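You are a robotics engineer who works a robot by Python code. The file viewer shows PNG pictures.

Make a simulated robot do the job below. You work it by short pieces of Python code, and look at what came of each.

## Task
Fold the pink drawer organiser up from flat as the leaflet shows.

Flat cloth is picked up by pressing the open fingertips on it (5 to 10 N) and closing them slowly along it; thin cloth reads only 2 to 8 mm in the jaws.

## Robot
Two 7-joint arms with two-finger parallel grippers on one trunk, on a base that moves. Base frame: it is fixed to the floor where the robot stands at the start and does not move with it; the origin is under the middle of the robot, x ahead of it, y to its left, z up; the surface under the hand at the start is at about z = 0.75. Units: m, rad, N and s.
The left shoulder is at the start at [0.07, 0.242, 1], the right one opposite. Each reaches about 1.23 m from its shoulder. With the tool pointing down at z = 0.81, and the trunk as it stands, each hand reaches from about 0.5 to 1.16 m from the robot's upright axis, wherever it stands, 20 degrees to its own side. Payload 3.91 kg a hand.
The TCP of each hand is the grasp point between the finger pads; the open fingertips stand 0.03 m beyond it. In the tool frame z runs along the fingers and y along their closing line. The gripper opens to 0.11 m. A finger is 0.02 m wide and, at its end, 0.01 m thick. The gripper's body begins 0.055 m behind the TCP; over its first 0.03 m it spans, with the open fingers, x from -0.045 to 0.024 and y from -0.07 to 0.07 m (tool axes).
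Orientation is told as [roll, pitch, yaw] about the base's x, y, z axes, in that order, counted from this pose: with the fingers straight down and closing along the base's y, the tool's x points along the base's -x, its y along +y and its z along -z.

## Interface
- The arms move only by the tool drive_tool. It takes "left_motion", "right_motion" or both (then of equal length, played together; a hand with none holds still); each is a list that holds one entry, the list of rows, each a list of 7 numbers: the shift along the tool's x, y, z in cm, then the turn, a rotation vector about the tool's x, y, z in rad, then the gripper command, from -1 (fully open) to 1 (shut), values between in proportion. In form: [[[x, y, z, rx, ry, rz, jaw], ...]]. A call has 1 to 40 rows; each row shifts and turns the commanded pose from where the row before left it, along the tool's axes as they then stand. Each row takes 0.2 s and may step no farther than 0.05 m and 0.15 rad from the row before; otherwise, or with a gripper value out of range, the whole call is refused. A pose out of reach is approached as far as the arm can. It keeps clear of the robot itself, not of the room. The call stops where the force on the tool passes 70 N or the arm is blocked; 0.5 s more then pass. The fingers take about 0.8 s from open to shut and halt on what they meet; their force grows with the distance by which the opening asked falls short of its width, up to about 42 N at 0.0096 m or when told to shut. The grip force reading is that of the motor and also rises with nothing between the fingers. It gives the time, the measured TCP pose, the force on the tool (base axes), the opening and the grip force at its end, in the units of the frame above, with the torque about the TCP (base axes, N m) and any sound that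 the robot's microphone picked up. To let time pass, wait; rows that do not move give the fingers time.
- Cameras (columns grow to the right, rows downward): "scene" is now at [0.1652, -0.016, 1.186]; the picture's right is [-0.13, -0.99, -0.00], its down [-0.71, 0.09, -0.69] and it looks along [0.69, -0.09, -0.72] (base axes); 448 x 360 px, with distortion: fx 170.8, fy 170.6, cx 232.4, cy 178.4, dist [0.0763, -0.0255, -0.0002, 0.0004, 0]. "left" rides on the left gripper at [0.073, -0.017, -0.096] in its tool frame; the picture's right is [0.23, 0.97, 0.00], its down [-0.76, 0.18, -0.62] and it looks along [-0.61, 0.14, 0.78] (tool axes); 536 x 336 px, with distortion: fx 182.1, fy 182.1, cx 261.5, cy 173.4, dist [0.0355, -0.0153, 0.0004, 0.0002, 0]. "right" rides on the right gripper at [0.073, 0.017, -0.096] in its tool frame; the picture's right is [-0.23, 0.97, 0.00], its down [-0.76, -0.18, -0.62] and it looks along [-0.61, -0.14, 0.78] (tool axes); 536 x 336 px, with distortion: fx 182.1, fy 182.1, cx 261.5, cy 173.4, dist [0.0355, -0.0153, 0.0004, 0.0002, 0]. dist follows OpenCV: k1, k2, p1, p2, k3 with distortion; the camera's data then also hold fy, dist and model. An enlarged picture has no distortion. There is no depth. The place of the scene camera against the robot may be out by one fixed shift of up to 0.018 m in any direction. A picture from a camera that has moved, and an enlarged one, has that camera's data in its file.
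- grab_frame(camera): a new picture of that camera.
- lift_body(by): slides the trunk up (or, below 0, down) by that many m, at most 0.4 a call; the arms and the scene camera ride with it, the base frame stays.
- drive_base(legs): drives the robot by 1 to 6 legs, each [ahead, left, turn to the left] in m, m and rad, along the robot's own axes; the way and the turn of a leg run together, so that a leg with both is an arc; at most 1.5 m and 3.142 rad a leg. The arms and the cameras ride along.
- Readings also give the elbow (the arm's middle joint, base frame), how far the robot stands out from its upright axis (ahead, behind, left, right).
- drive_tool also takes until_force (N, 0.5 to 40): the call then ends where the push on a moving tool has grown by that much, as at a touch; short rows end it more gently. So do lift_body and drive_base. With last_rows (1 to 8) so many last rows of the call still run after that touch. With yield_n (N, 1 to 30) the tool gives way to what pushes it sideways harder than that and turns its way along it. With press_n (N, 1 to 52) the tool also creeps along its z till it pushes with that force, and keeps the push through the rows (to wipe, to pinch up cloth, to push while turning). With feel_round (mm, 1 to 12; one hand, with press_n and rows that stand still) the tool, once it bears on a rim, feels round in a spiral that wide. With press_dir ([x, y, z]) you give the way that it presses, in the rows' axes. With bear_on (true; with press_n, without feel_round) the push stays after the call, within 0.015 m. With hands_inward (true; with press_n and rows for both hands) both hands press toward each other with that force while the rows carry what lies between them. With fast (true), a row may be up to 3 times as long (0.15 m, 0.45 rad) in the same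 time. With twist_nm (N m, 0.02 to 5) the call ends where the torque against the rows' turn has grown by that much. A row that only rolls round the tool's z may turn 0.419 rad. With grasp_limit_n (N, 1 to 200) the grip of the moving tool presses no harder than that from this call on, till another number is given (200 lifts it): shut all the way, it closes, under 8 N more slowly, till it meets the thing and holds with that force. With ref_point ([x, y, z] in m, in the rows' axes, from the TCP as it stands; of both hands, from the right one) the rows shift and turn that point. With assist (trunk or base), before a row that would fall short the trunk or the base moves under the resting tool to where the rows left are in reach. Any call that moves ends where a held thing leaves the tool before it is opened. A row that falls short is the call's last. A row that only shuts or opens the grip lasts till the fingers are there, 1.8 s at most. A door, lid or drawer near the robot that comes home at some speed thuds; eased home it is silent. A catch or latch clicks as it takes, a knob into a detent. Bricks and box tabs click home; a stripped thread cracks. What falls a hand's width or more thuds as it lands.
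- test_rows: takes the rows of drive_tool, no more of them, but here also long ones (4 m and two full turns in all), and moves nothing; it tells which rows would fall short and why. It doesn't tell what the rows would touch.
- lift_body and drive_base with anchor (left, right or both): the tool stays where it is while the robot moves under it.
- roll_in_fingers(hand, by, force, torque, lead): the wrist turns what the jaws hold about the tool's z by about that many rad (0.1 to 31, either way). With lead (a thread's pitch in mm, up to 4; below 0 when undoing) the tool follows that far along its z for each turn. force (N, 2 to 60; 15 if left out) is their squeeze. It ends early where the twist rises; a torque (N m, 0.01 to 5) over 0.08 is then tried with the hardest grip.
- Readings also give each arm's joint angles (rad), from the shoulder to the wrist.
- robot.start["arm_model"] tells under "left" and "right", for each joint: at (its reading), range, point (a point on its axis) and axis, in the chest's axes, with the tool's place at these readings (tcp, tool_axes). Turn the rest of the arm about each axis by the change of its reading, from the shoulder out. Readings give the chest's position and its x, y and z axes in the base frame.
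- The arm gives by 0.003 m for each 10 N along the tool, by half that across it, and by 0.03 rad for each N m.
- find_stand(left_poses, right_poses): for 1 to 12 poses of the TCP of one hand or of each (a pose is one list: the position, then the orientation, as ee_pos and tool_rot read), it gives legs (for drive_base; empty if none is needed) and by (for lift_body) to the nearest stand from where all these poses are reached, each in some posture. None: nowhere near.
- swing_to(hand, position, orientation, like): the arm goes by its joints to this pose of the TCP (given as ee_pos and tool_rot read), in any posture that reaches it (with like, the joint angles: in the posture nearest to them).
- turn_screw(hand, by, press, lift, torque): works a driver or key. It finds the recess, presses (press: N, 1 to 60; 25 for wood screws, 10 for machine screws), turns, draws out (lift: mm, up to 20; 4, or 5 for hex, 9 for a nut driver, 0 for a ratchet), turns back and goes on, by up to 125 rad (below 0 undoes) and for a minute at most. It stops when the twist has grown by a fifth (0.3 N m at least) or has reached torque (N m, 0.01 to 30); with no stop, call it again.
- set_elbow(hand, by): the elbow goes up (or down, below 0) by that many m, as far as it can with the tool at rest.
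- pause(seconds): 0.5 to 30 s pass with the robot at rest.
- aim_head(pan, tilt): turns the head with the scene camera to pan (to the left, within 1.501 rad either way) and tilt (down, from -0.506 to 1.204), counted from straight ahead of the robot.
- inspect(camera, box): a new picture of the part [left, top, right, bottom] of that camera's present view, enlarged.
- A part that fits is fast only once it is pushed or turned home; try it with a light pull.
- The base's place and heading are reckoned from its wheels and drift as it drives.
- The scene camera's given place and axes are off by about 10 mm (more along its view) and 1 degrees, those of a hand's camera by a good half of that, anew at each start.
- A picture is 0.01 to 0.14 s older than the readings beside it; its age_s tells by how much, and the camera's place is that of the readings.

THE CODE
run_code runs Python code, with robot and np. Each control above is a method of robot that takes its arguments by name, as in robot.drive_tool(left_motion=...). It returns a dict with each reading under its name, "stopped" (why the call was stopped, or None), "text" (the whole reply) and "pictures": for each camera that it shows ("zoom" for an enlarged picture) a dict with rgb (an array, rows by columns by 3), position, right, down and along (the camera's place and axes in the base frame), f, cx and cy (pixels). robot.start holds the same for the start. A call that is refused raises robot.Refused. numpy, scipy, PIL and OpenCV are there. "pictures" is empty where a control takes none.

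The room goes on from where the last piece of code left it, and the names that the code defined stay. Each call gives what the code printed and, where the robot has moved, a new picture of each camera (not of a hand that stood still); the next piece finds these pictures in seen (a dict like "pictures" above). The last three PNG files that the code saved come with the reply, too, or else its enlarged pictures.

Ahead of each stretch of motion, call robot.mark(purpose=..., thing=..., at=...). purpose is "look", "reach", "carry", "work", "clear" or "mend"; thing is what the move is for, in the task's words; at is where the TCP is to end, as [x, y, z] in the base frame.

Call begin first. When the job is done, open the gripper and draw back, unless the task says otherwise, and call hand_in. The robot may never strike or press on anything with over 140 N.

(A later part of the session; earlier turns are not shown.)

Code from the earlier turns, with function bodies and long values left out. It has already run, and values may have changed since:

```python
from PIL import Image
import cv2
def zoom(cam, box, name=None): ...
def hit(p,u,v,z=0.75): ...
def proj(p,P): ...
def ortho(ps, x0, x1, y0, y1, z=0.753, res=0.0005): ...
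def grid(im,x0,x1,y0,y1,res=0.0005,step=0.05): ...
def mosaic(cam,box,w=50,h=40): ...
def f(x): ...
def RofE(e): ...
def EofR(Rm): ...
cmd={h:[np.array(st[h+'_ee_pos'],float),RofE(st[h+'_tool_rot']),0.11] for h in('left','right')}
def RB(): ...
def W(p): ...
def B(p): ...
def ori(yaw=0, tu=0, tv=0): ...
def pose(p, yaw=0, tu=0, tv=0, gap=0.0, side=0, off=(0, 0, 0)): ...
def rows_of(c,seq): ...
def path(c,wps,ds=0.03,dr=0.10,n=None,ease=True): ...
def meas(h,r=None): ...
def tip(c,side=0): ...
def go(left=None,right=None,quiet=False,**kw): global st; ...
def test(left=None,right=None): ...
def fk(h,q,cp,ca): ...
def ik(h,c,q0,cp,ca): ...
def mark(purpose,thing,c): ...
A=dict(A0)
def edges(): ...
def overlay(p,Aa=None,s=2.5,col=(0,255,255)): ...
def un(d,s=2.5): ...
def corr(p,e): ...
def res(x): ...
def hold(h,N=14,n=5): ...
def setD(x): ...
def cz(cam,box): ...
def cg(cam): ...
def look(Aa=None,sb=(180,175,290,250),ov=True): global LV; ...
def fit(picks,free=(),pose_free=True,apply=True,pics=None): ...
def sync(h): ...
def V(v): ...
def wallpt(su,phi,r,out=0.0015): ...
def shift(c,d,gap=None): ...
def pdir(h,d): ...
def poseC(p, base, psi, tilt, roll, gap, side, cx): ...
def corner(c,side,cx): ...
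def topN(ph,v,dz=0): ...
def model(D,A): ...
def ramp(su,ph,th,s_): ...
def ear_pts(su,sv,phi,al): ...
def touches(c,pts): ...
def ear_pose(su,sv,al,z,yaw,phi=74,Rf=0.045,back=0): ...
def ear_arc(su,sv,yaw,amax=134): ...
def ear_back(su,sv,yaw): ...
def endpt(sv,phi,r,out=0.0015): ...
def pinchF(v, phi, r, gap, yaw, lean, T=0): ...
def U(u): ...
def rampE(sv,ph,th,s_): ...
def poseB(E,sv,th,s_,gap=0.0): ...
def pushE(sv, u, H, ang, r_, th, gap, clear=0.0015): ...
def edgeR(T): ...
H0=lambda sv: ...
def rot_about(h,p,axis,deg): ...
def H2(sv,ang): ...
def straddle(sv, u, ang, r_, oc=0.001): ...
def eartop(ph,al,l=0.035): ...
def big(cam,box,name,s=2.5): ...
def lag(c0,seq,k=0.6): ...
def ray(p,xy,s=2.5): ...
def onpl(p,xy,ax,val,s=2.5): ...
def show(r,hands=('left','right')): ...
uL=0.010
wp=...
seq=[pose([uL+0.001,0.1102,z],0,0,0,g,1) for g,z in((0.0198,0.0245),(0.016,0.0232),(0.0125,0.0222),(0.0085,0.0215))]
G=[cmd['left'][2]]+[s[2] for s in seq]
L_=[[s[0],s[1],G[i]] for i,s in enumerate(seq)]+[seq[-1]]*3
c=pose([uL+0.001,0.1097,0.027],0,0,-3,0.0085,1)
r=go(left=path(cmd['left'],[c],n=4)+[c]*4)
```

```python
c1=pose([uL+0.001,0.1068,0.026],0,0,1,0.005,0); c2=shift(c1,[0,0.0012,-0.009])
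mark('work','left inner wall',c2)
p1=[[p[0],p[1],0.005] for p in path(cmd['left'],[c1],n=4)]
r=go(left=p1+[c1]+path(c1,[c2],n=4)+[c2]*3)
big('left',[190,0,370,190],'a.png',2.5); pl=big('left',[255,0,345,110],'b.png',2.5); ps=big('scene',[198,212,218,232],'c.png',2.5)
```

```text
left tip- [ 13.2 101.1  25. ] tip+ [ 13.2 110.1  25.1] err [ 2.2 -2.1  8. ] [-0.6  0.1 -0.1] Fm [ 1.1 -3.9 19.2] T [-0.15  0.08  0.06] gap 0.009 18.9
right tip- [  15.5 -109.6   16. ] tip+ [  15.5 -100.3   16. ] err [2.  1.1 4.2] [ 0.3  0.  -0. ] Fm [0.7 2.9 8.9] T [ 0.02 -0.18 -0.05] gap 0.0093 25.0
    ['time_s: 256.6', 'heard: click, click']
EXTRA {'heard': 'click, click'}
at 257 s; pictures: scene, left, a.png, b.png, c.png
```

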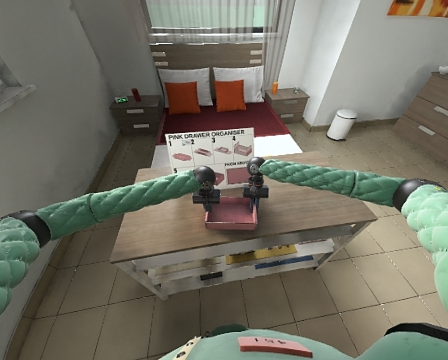

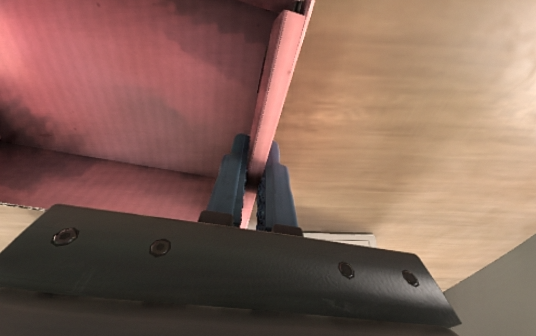

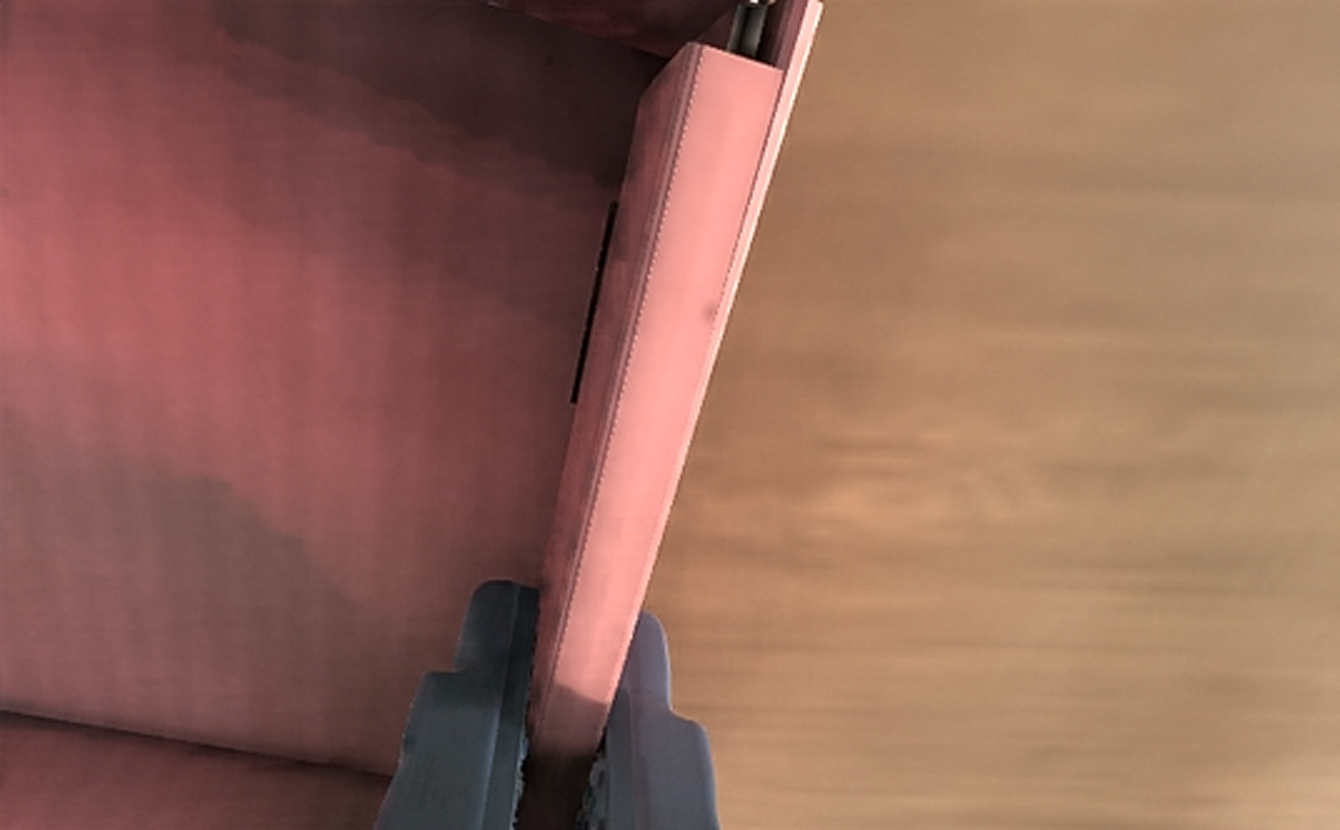

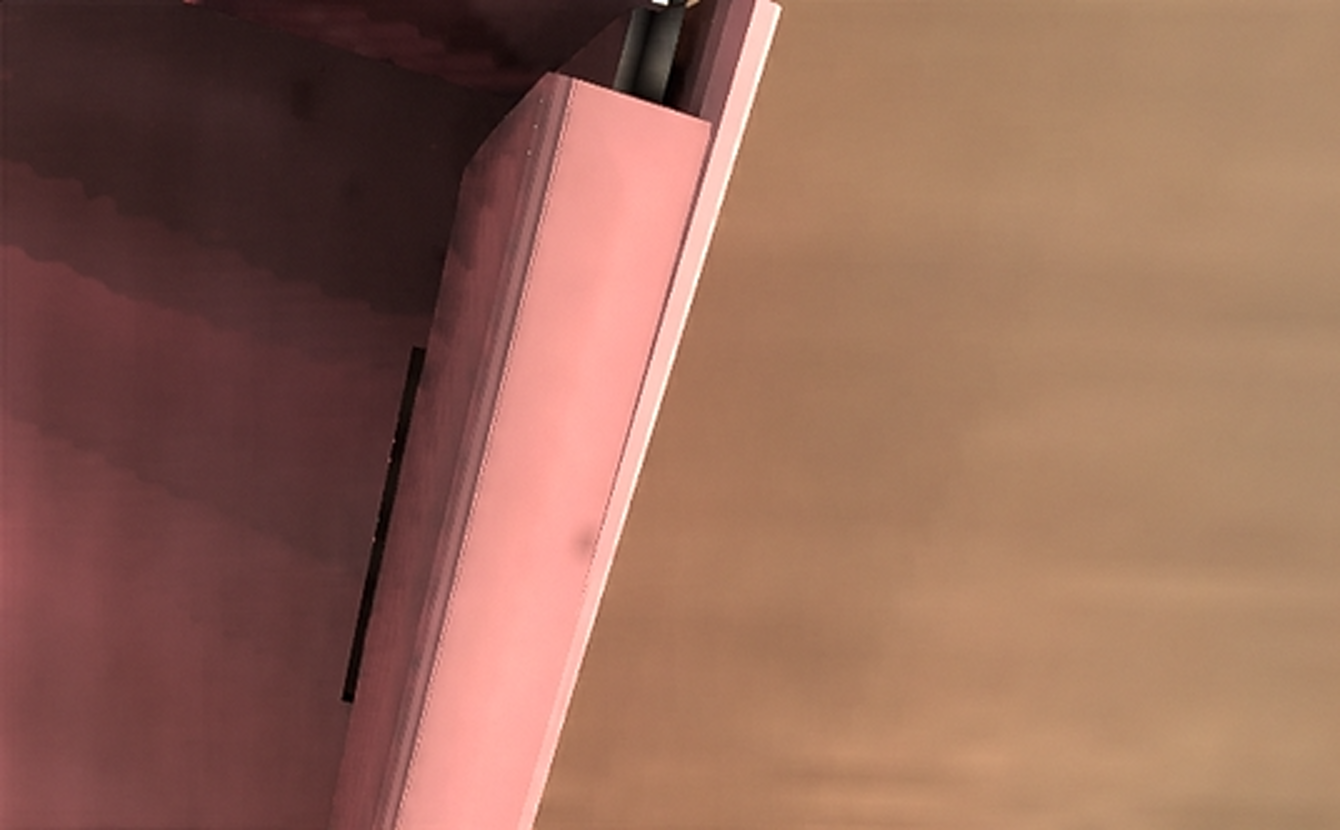

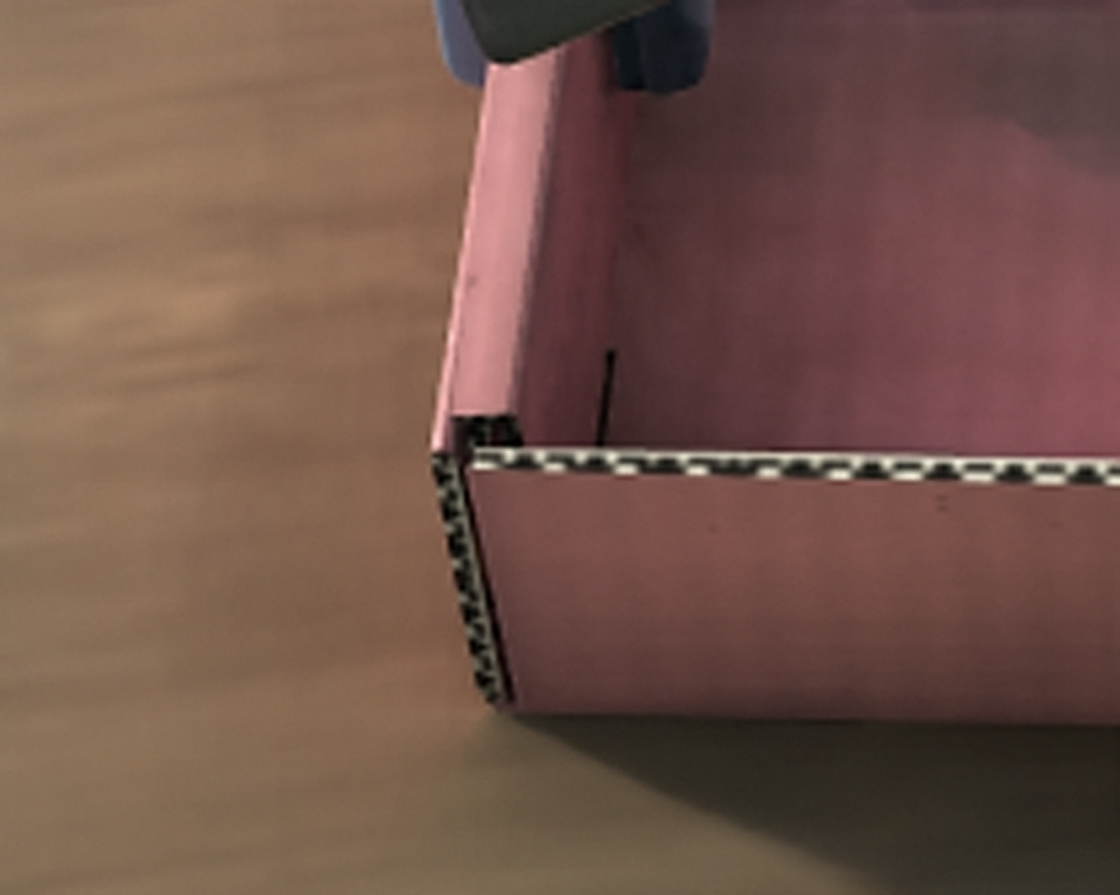

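```python
c1=pose([uL+0.002,0.1056,0.0245],0,0,0.5,0.005,0); c2=shift(c1,[0,-0.001,0.003],0.026)
mark('clear','left inner wall',c2)
r=go(left=path(cmd['left'],[c1],n=2)+path(c1,[c2],n=3))
big('left',[190,0,370,190],'a.png',2.5); pl=big('left',[255,0,345,110],'b.png',2.5); ps=big('scene',[198,212,218,232],'c.png',2.5)
```

```text
left tip- [12.2 92.1 25.6] tip+ [ 12.4 118.2  25.8] err [ 0.4  0.5 -1.8] [-0.   0.2 -0.3] F [0.1 0.9 0. ] T [0.01 0.   0.01] gap 0.0261 0.1
right tip- [  15.6 -109.8   16. ] tip+ [  15.6 -100.5   16. ] err [2.1 0.9 4.2] [ 0.3  0.  -0.1] F [0.6 1.5 7.9] T [ 0.02 -0.02 -0.02] gap 0.0093 25.2
    ['time_s: 258.6']
at 259 s; pictures: scene, left, a.png, b.png, c.png
```

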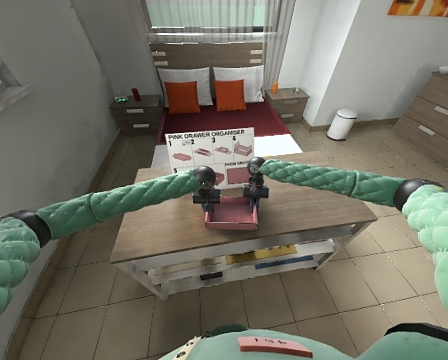

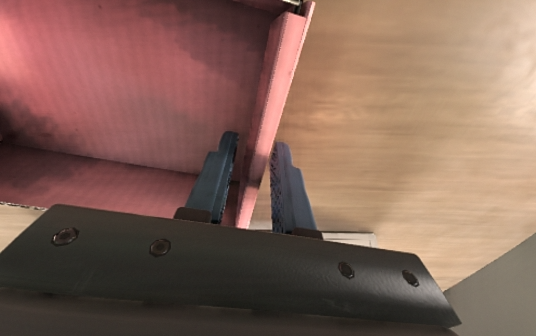

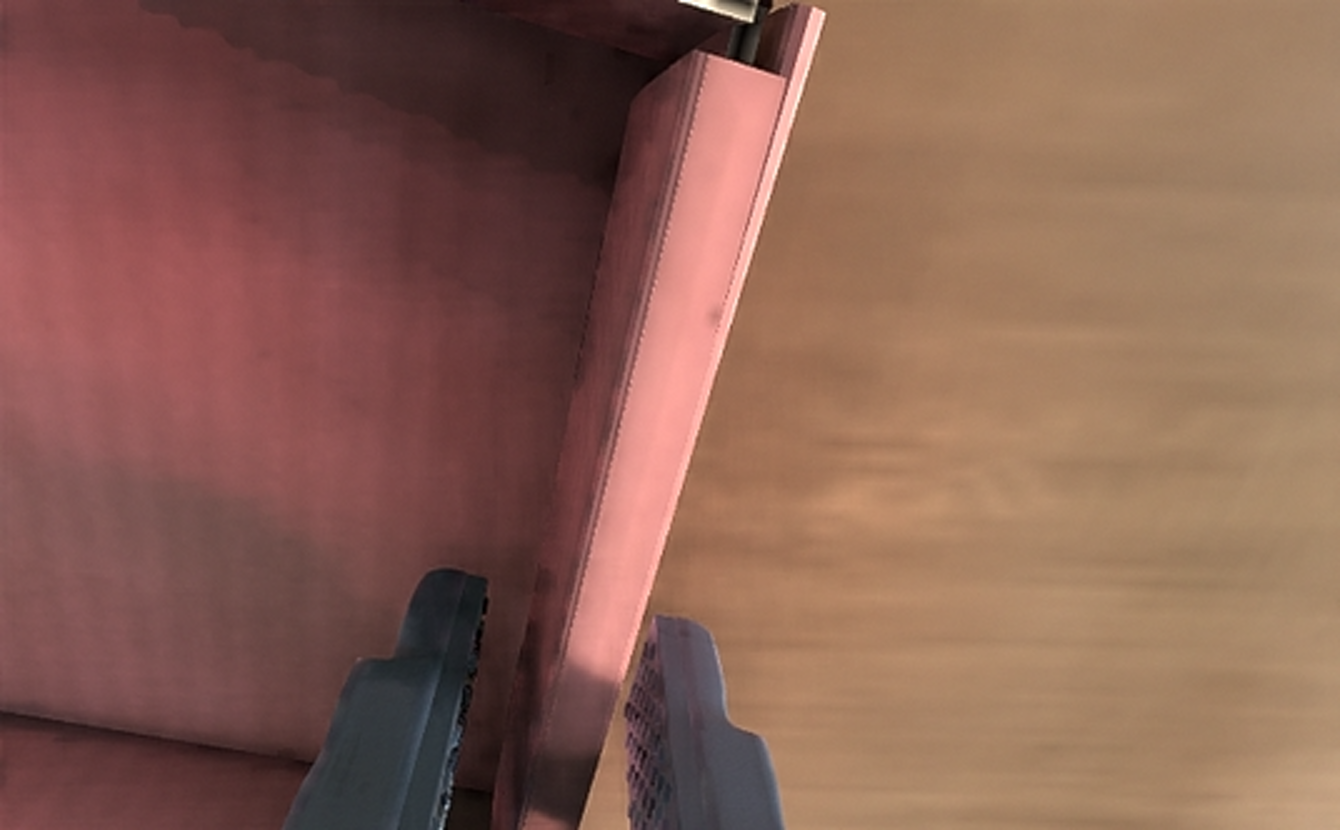

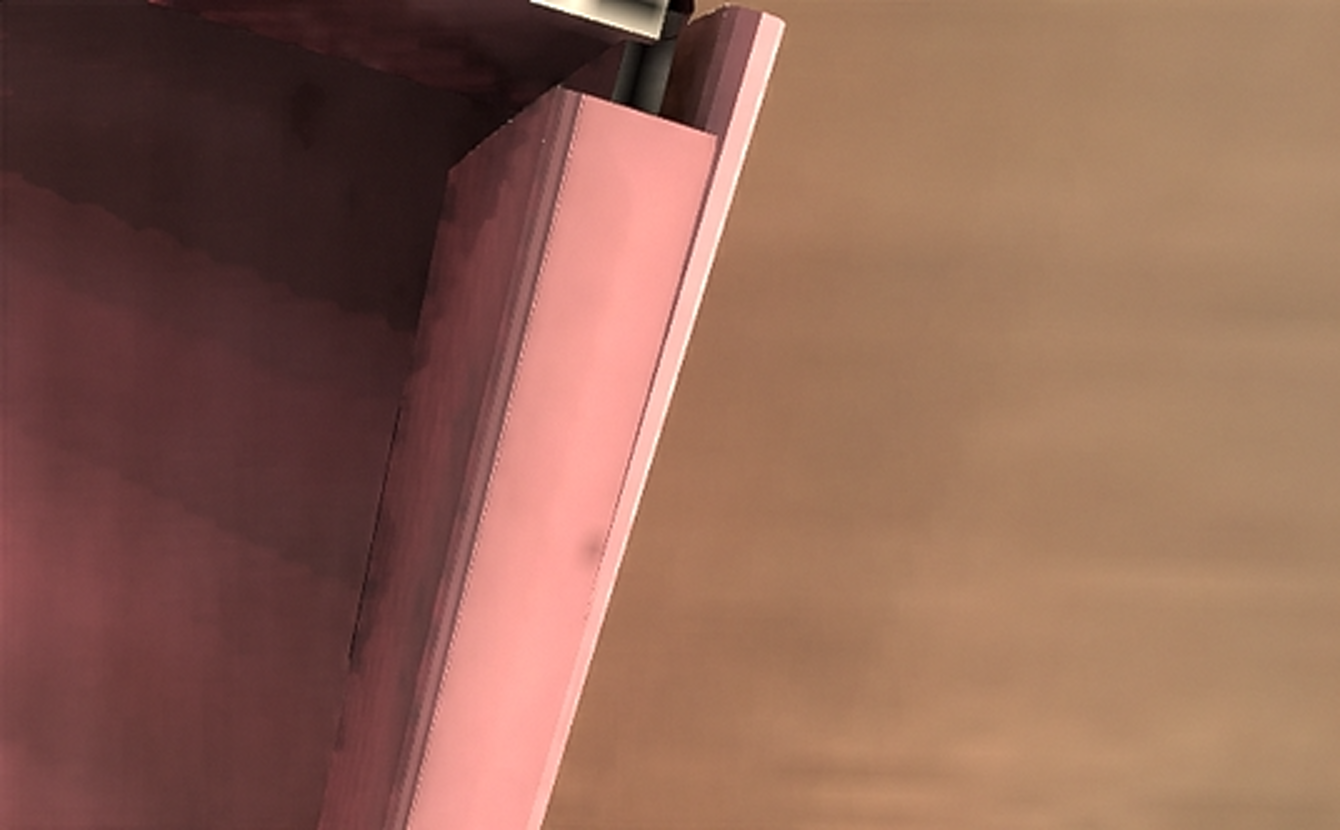

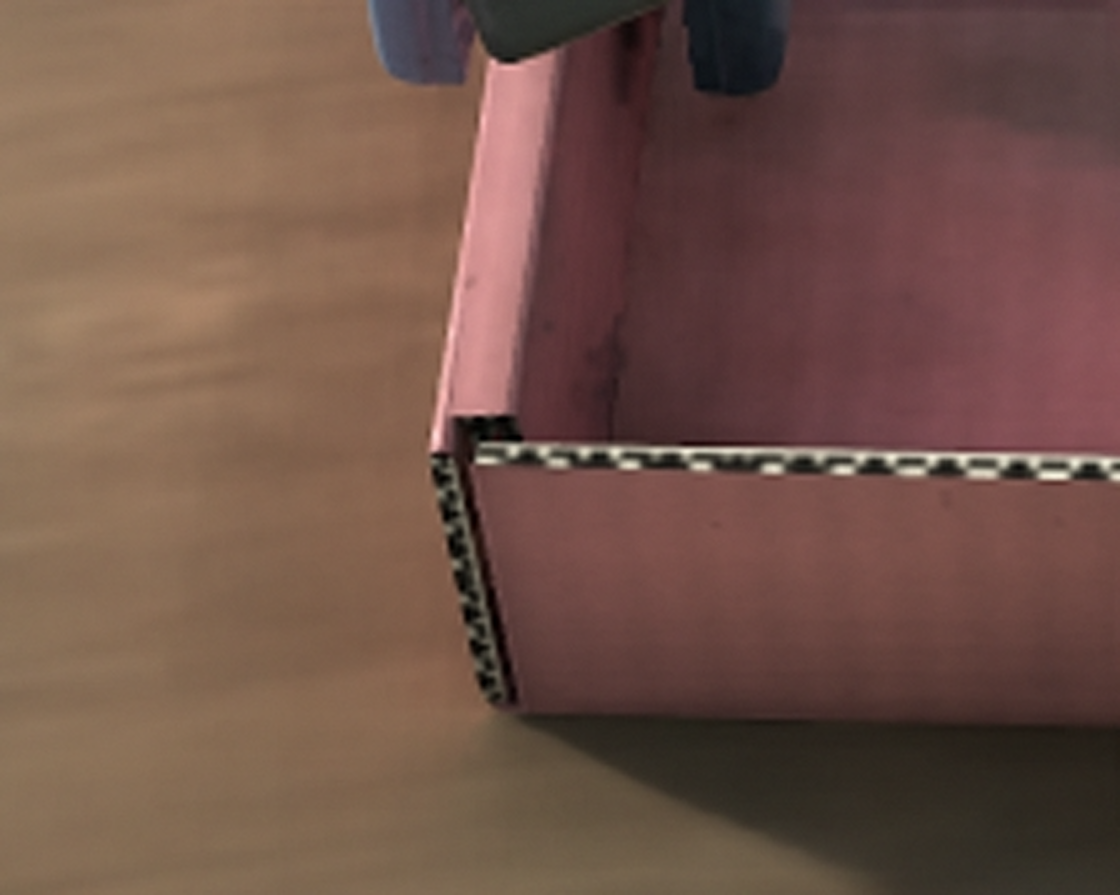

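```python
w1=pose([0.008,0.1046,0.068],0,0,1,0.026,0)
w2=pose([0.002,0.099,0.075],0,0,7,0.010,0)
w3=pose([0.0,0.0968,0.068],0,0,10,0.0,0)
w4=shift(w3,[0,0,-0.0175])
L_=path(cmd['left'],[w1,w2,w3],ds=0.014)+[w3]+path(w3,[w4],n=6)+[w4]*3
for s in L_[:9]: print(np.round(tip(s,-1)*1000,1),np.round(tip(s,1)*1000,1))
r=test(left=L_)
if 'every row is in reach' in r['text']:
    mark('work','top of the left inner wall',w4); go(left=L_)
    big('left',[190,0,370,190],'a.png',2.5); ps=big('scene',[198,212,218,232],'c.png',2.5)
```

```text
[11.8 91.8 37.6] [ 11.8 117.8  37.8]
[11.  91.9 50.1] [ 11.  117.9  50.4]
[ 9.5 91.8 61.8] [  9.5 117.8  62.2]
[ 6.7 93.4 70.1] [  6.7 114.8  71.2]
[ 1.8 94.2 74.4] [  1.8 103.4  75.5]
[-0.  96.8 68. ] [-0.  96.8 68. ]
[-0.  96.8 68. ] [-0.  96.8 68. ]
[-0.  96.8 65.9] [-0.  96.8 65.9]
[-0.  96.8 62.8] [-0.  96.8 62.8]
every row is in reach
left tip- [ 0.  98.1 58.7] tip+ [ 0.  98.1 58.7] err [0.  1.2 8.2] [ 0.3  0.1 -0.5] Fm [-2.1  1.5 24.9] T [0.3  0.3  0.03] gap 0.0 32.6
right tip- [  15.6 -109.9   15.9] tip+ [  15.6 -100.6   15.9] err [2.1 0.8 4.1] [0.3 0.1 0. ] Fm [1.2 1.5 9. ] T [ 0.01 -0.01 -0.08] gap 0.0093 25.0
    ['time_s: 261.9']
at 262 s; pictures: scene, left, a.png, c.png
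```

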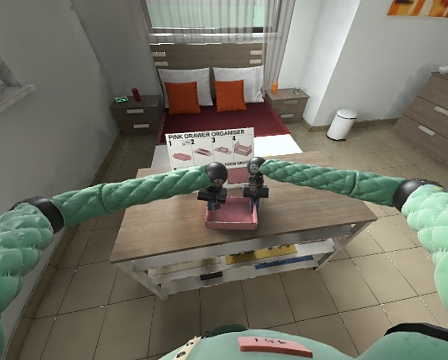

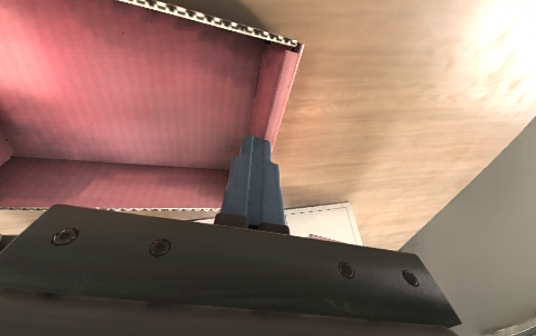

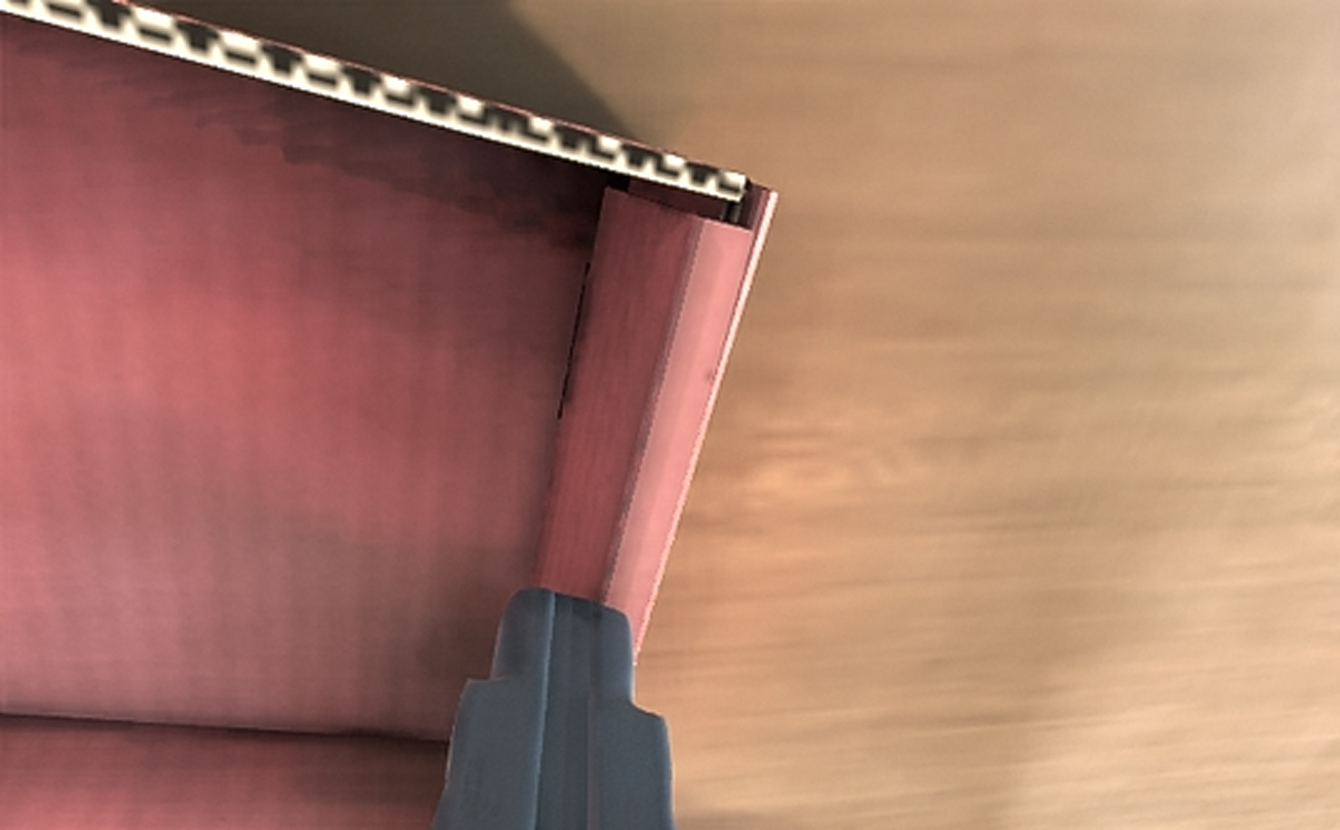

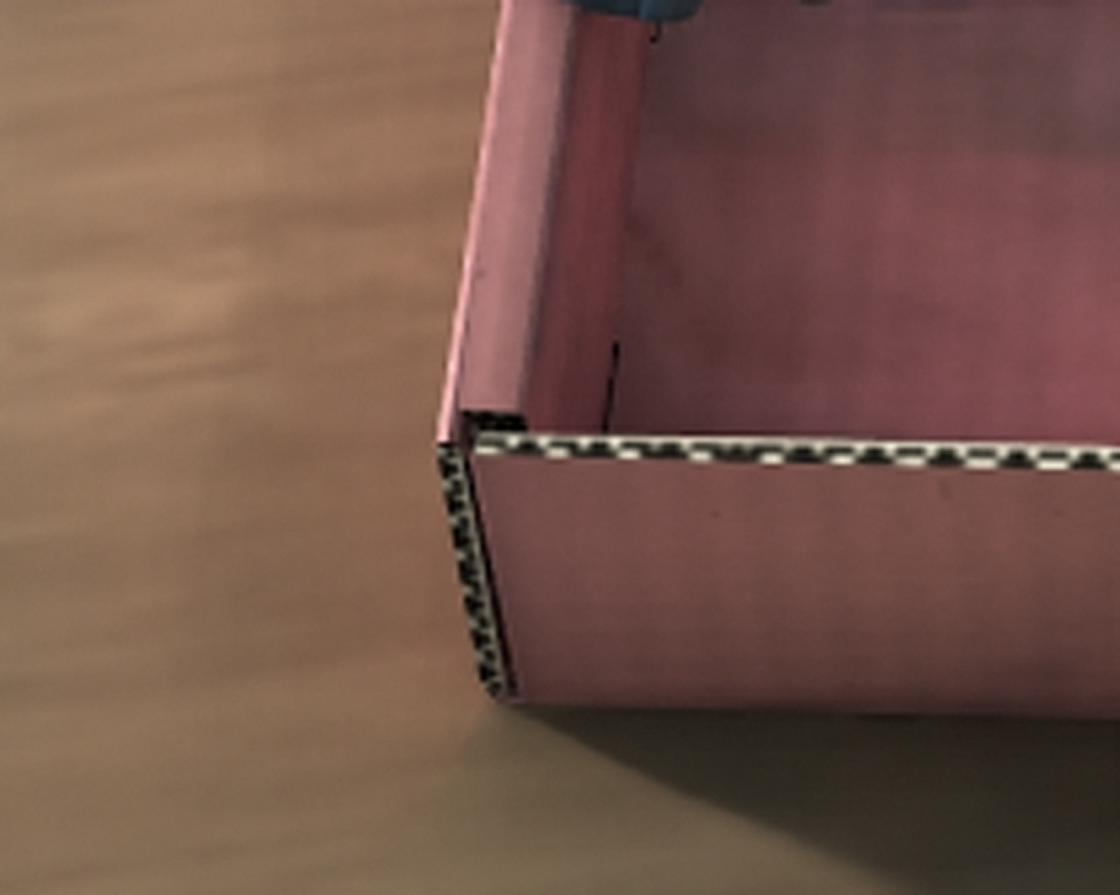

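```python
l1=pose([0.0,0.098,0.080],0,0,9,0.0,0); l2=pose([-0.012,0.135,0.135],0,0,-6,0.04,0); l3=pose([-0.03,0.185,0.165],0,0,-18,0.08,0)
L_=path(cmd['left'],[l1,l2,l3],ds=0.016)
r1=shift(cmd['right'],[0.001,0.0005,0.004]); r2=shift(r1,[0,0,0.002],0.032)
r3=pose([0.012,-0.1055,0.082],0,-19,0,0.034,0); r4=pose([-0.008,-0.138,0.135],0,-8,8,0.055,0); r5=pose([-0.03,-0.185,0.165],0,0,18,0.08,0)
R_=[cmd['right']]*2+[r1]+path(r1,[r2],n=2)+path(r2,[r3,r4,r5],ds=0.018)
r=test(left=L_,right=R_)
if 'every row is in reach' in r['text']:
    mark('clear','pink drawer organiser',l3); go(left=L_,right=R_)
    st=robot.pause(seconds=6); show(st)
    A.update(L1=92,L2=88,N=90,F=90); look(sb=(180,175,290,250),ov=False)
```

```text
every row is in reach
left tip- [-29.7 146.6 174.7] tip+ [-28.9 222.3 150.2] err [ 0.6 -0.6 -2.5] [ 0.  -0.2 -0.5] F [-0.3  0.3  1.3] T [-0.02  0.01  0.01] gap 0.0796 0.0
right tip- [ -29.8 -224.1  152.3] tip+ [ -29.5 -147.8  177.1] err [ 0.3 -1.  -0.3] [ 0.  -0.  -0.2] F [-0.5  0.3  0.9] T [-0.01 -0.02 -0.01] gap 0.0803 0.0
    ['time_s: 265.9']
left tip- [-29.4 146.5 174.4] tip+ [-28.6 222.2 149.9] err [ 0.9 -0.7 -2.8] [ 0.  -0.2 -0.5] Fm [ 0.1 -0.  -0.1] T [ 0.01 -0.04  0.  ] gap 0.0796 0.0
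right tip- [ -29.8 -223.8  152.1] tip+ [ -29.5 -147.5  176.9] err [ 0.3 -0.7 -0.5] [ 0.  -0.  -0.2] Fm [0.1 0.  0. ] T [-0.02  0.01 -0.01] gap 0.0803 0.1
    ['time_s: 271.9']
at 272 s; pictures: scene, right, left, a.png, b.png, c.png
```

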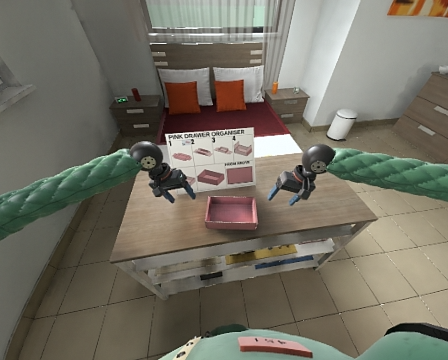

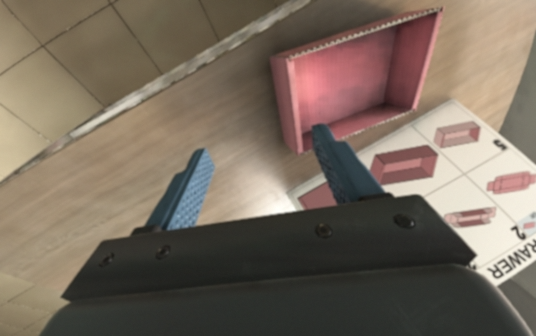

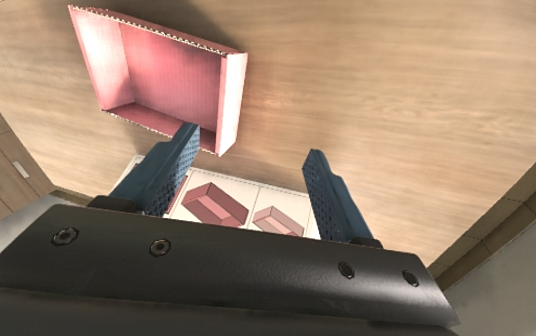

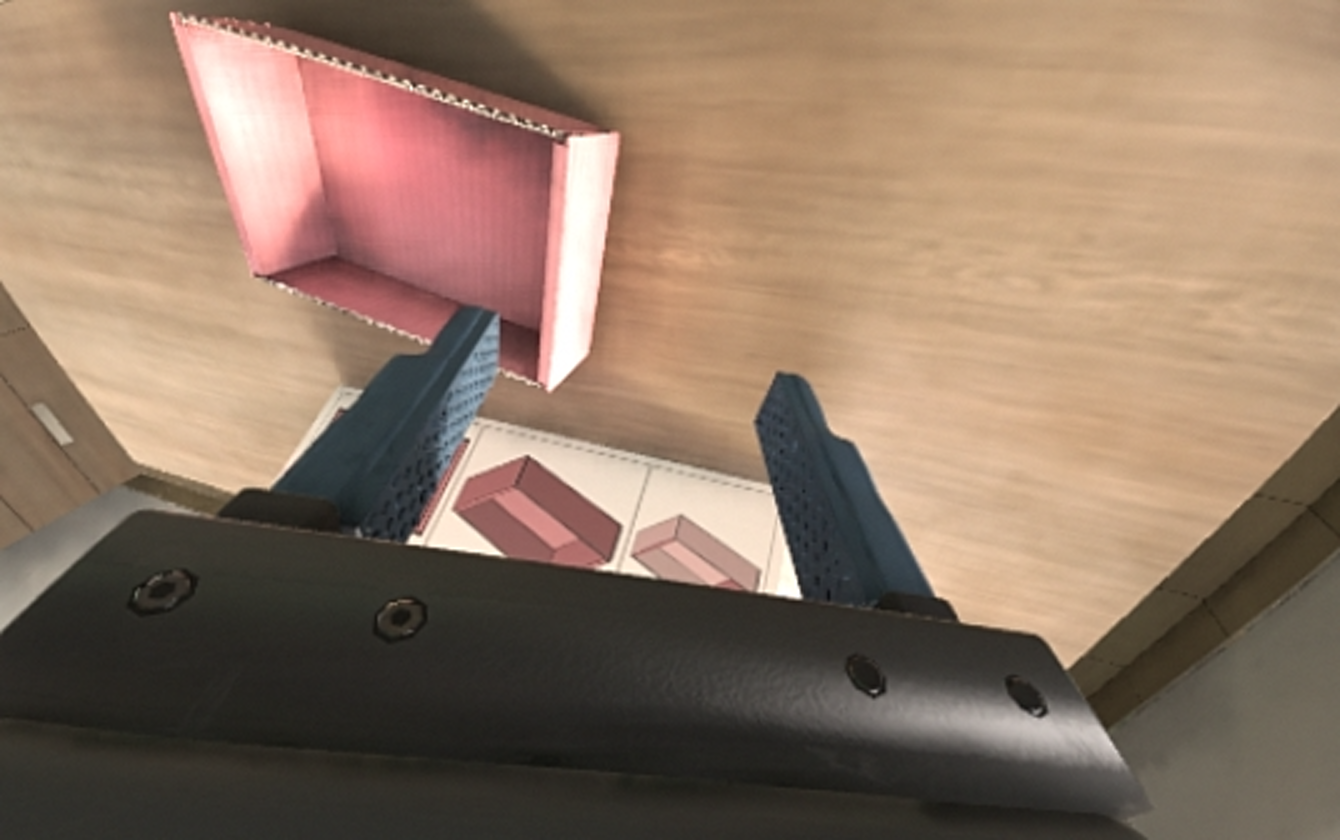

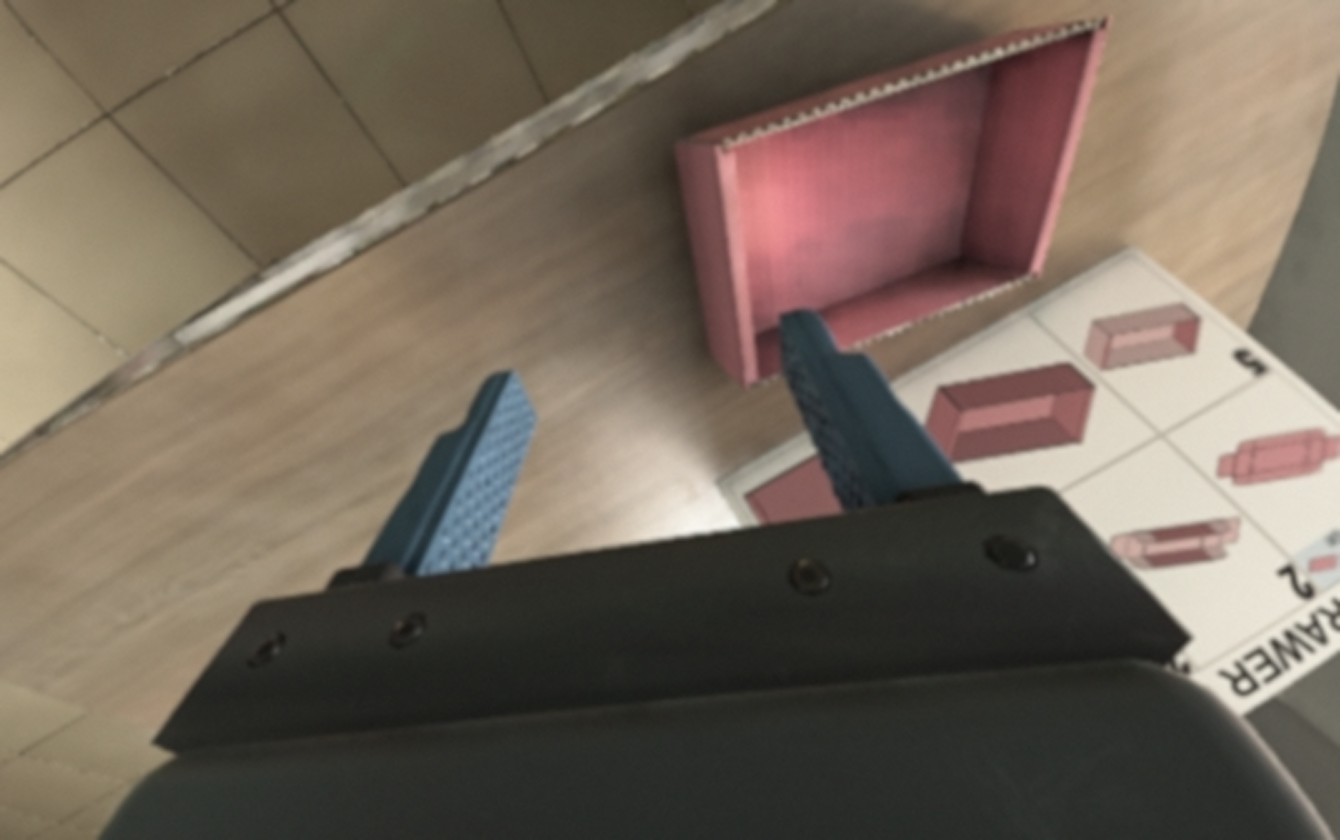

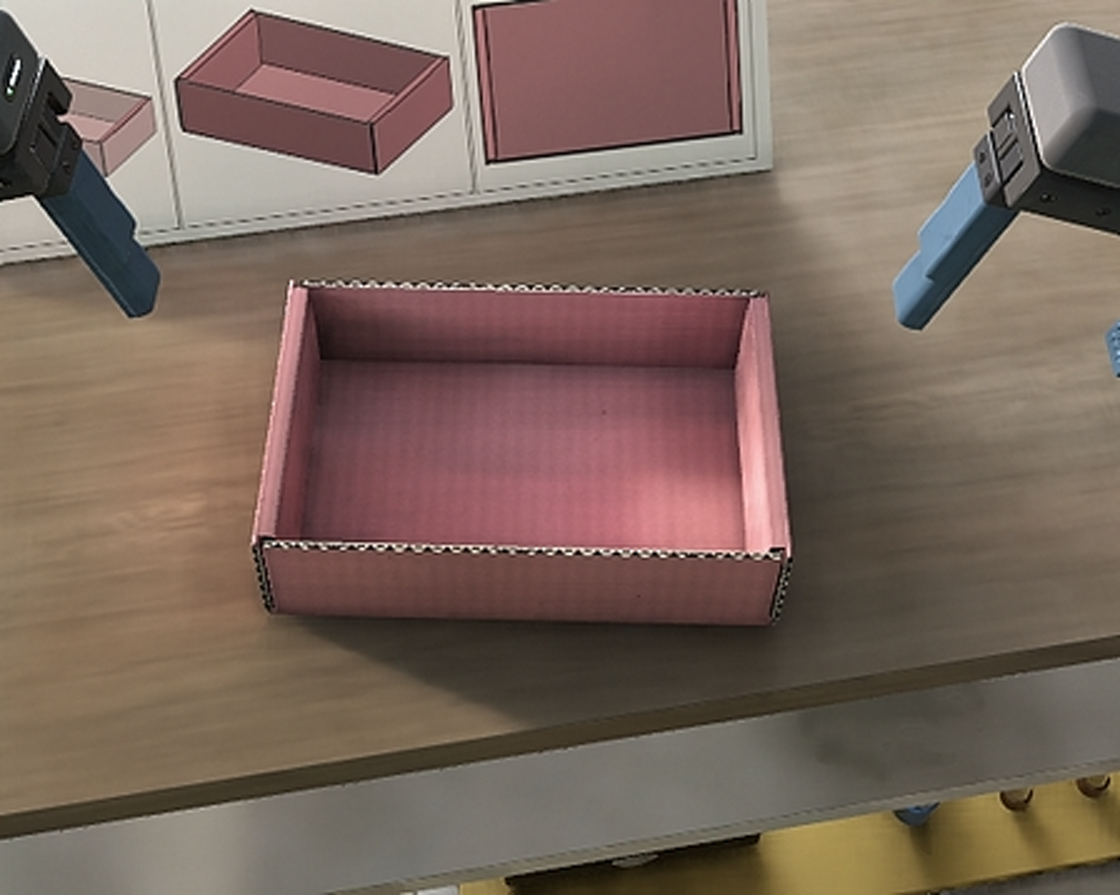

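```python
pa=big('left',[90,10,170,115],'a.png',2.5); pb=big('right',[360,15,440,115],'b.png',2.5)
e1=cz('scene',[200,192,222,232])['rgb']; e2=cz('scene',[242,192,264,232])['rgb']; e3=cz('scene',[162,124,260,198])['rgb']
Image.fromarray(cv2.resize(np.hstack([e1[:,130:330],e2[:,130:330],e3]),None,fx=2,fy=2,interpolation=cv2.INTER_CUBIC)).save('c.png')
```

```text
at 272 s; pictures: a.png, b.png, c.png
```

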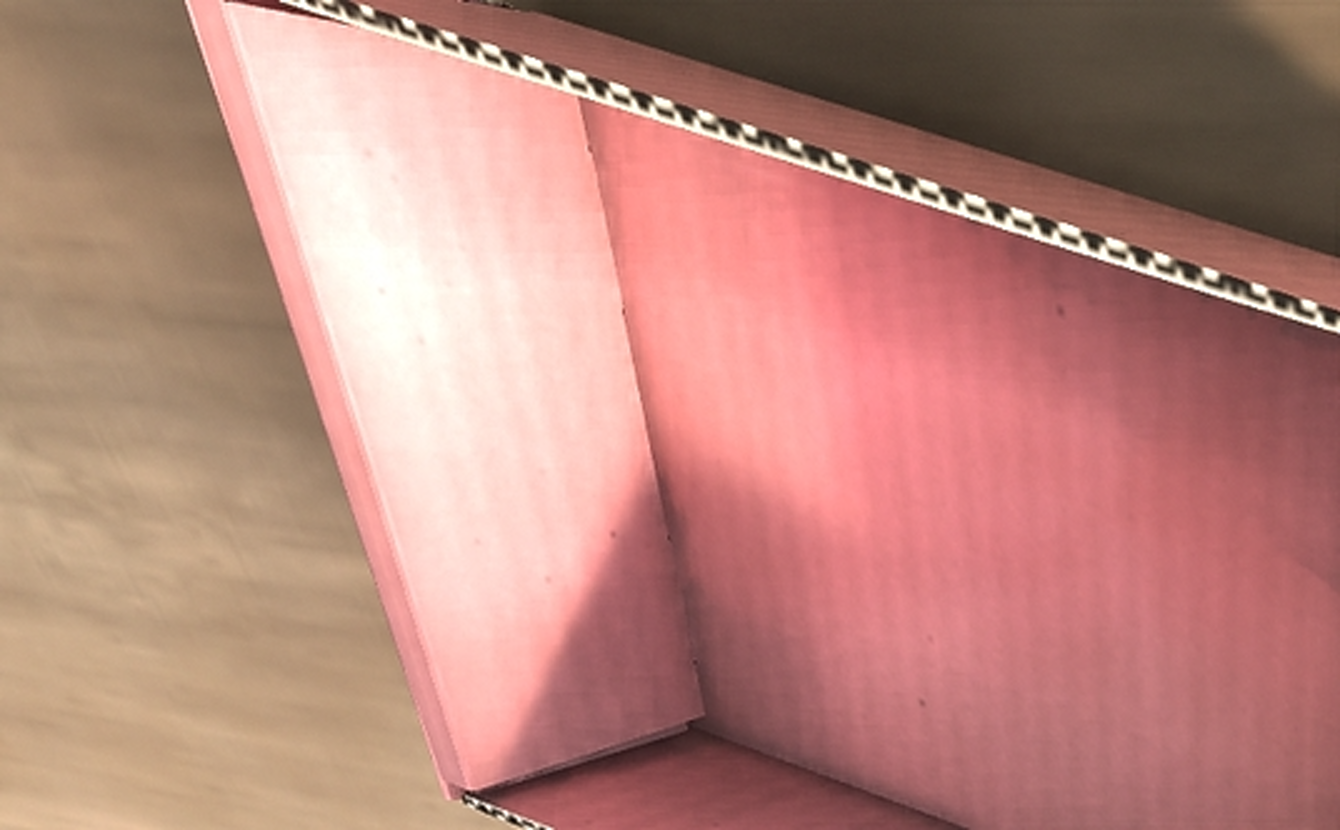

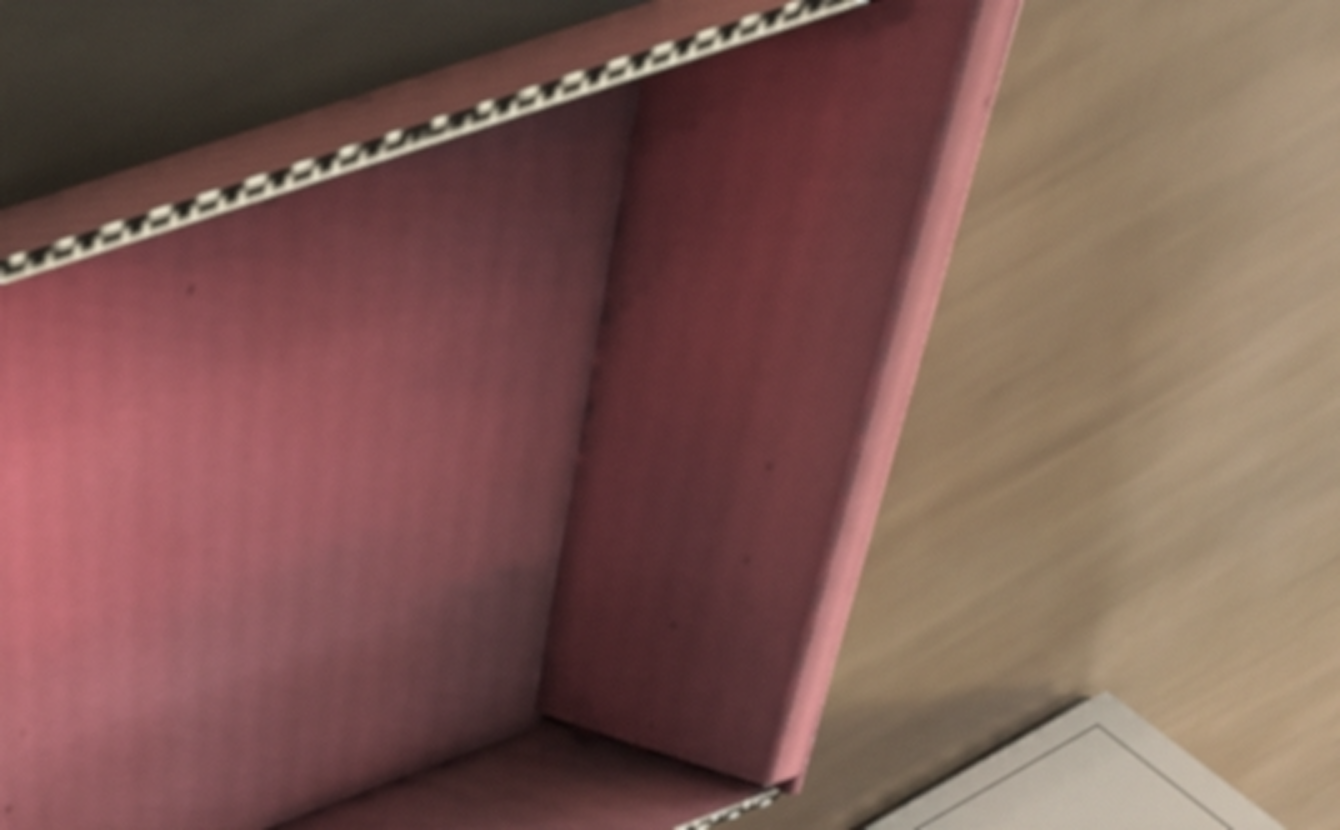

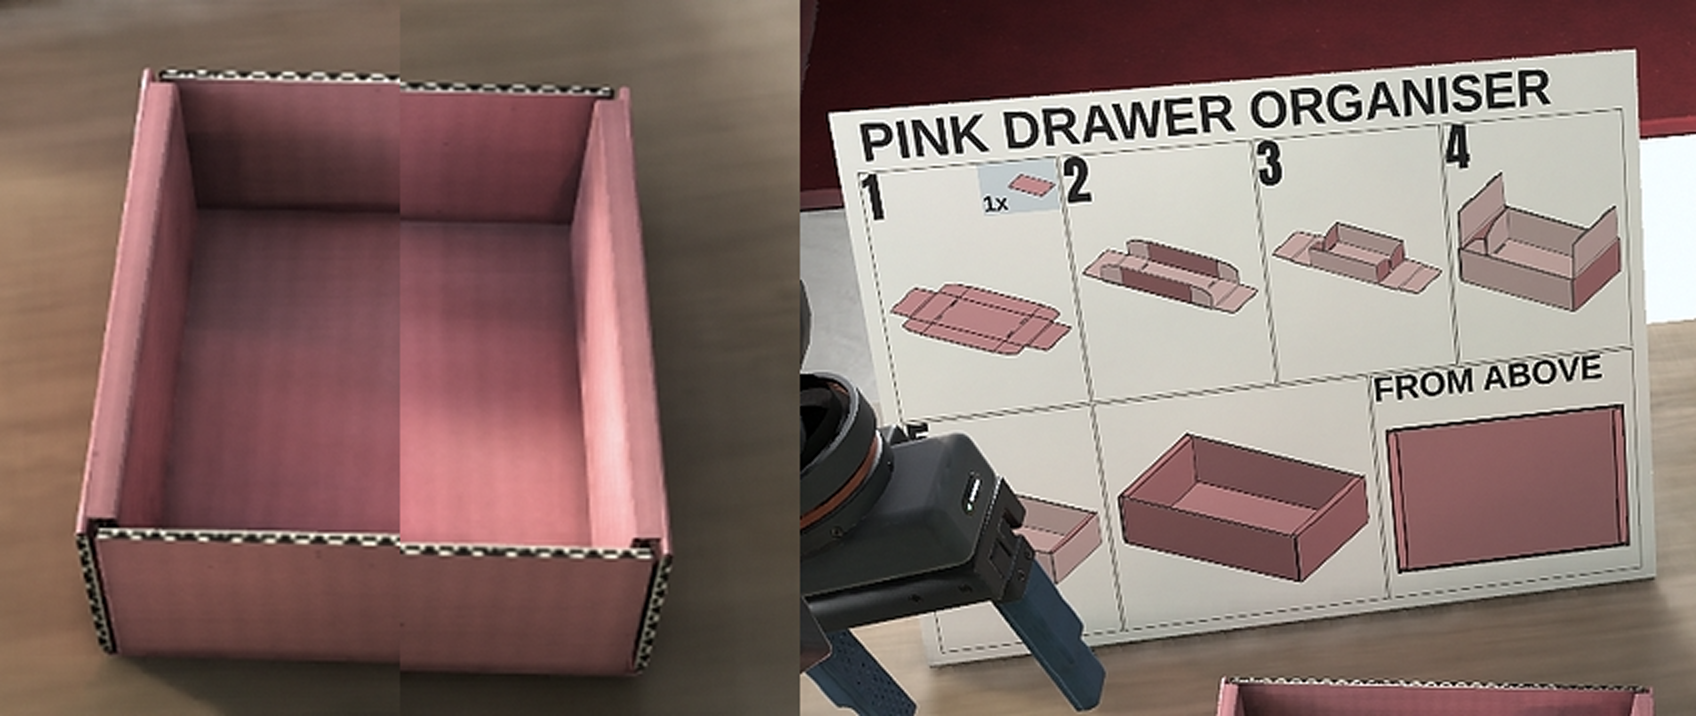

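```python
bx=[(203,216,213,226),(250,217,260,227)]
before=[cz('scene',list(b))['rgb'] for b in bx]; q0=cz('left',[108,20,148,108])['rgb']
st=robot.pause(seconds=10); show(st)
after=[cz('scene',list(b))['rgb'] for b in bx]; q1=cz('left',[108,20,148,108])['rgb']
Image.fromarray(cv2.resize(np.vstack([np.hstack(before),np.hstack(after)]),None,fx=1.4,fy=1.4,interpolation=cv2.INTER_CUBIC)).save('a.png')
Image.fromarray(cv2.resize(np.hstack([q0[:,190:350],q1[:,190:350]]),None,fx=3.5,fy=3.5,interpolation=cv2.INTER_CUBIC)).save('b.png')
Image.fromarray(overlay(cz('scene',[195,185,270,240]))).save('c.png')
```

```text
left tip- [-29.4 146.5 174.4] tip+ [-28.6 222.2 149.9] err [ 0.9 -0.7 -2.8] [ 0.  -0.2 -0.5] Fm [-0.  -0.1 -0. ] T [ 0.03 -0.01  0.03] gap 0.0796 0.1
right tip- [ -29.8 -223.8  152.1] tip+ [ -29.5 -147.5  176.9] err [ 0.3 -0.7 -0.5] [ 0.  -0.  -0.2] Fm [-0. -0.  0.] T [0.02 0.   0.  ] gap 0.0803 0.0
    ['time_s: 281.9']
at 282 s; pictures: scene, a.png, b.png, c.png
```

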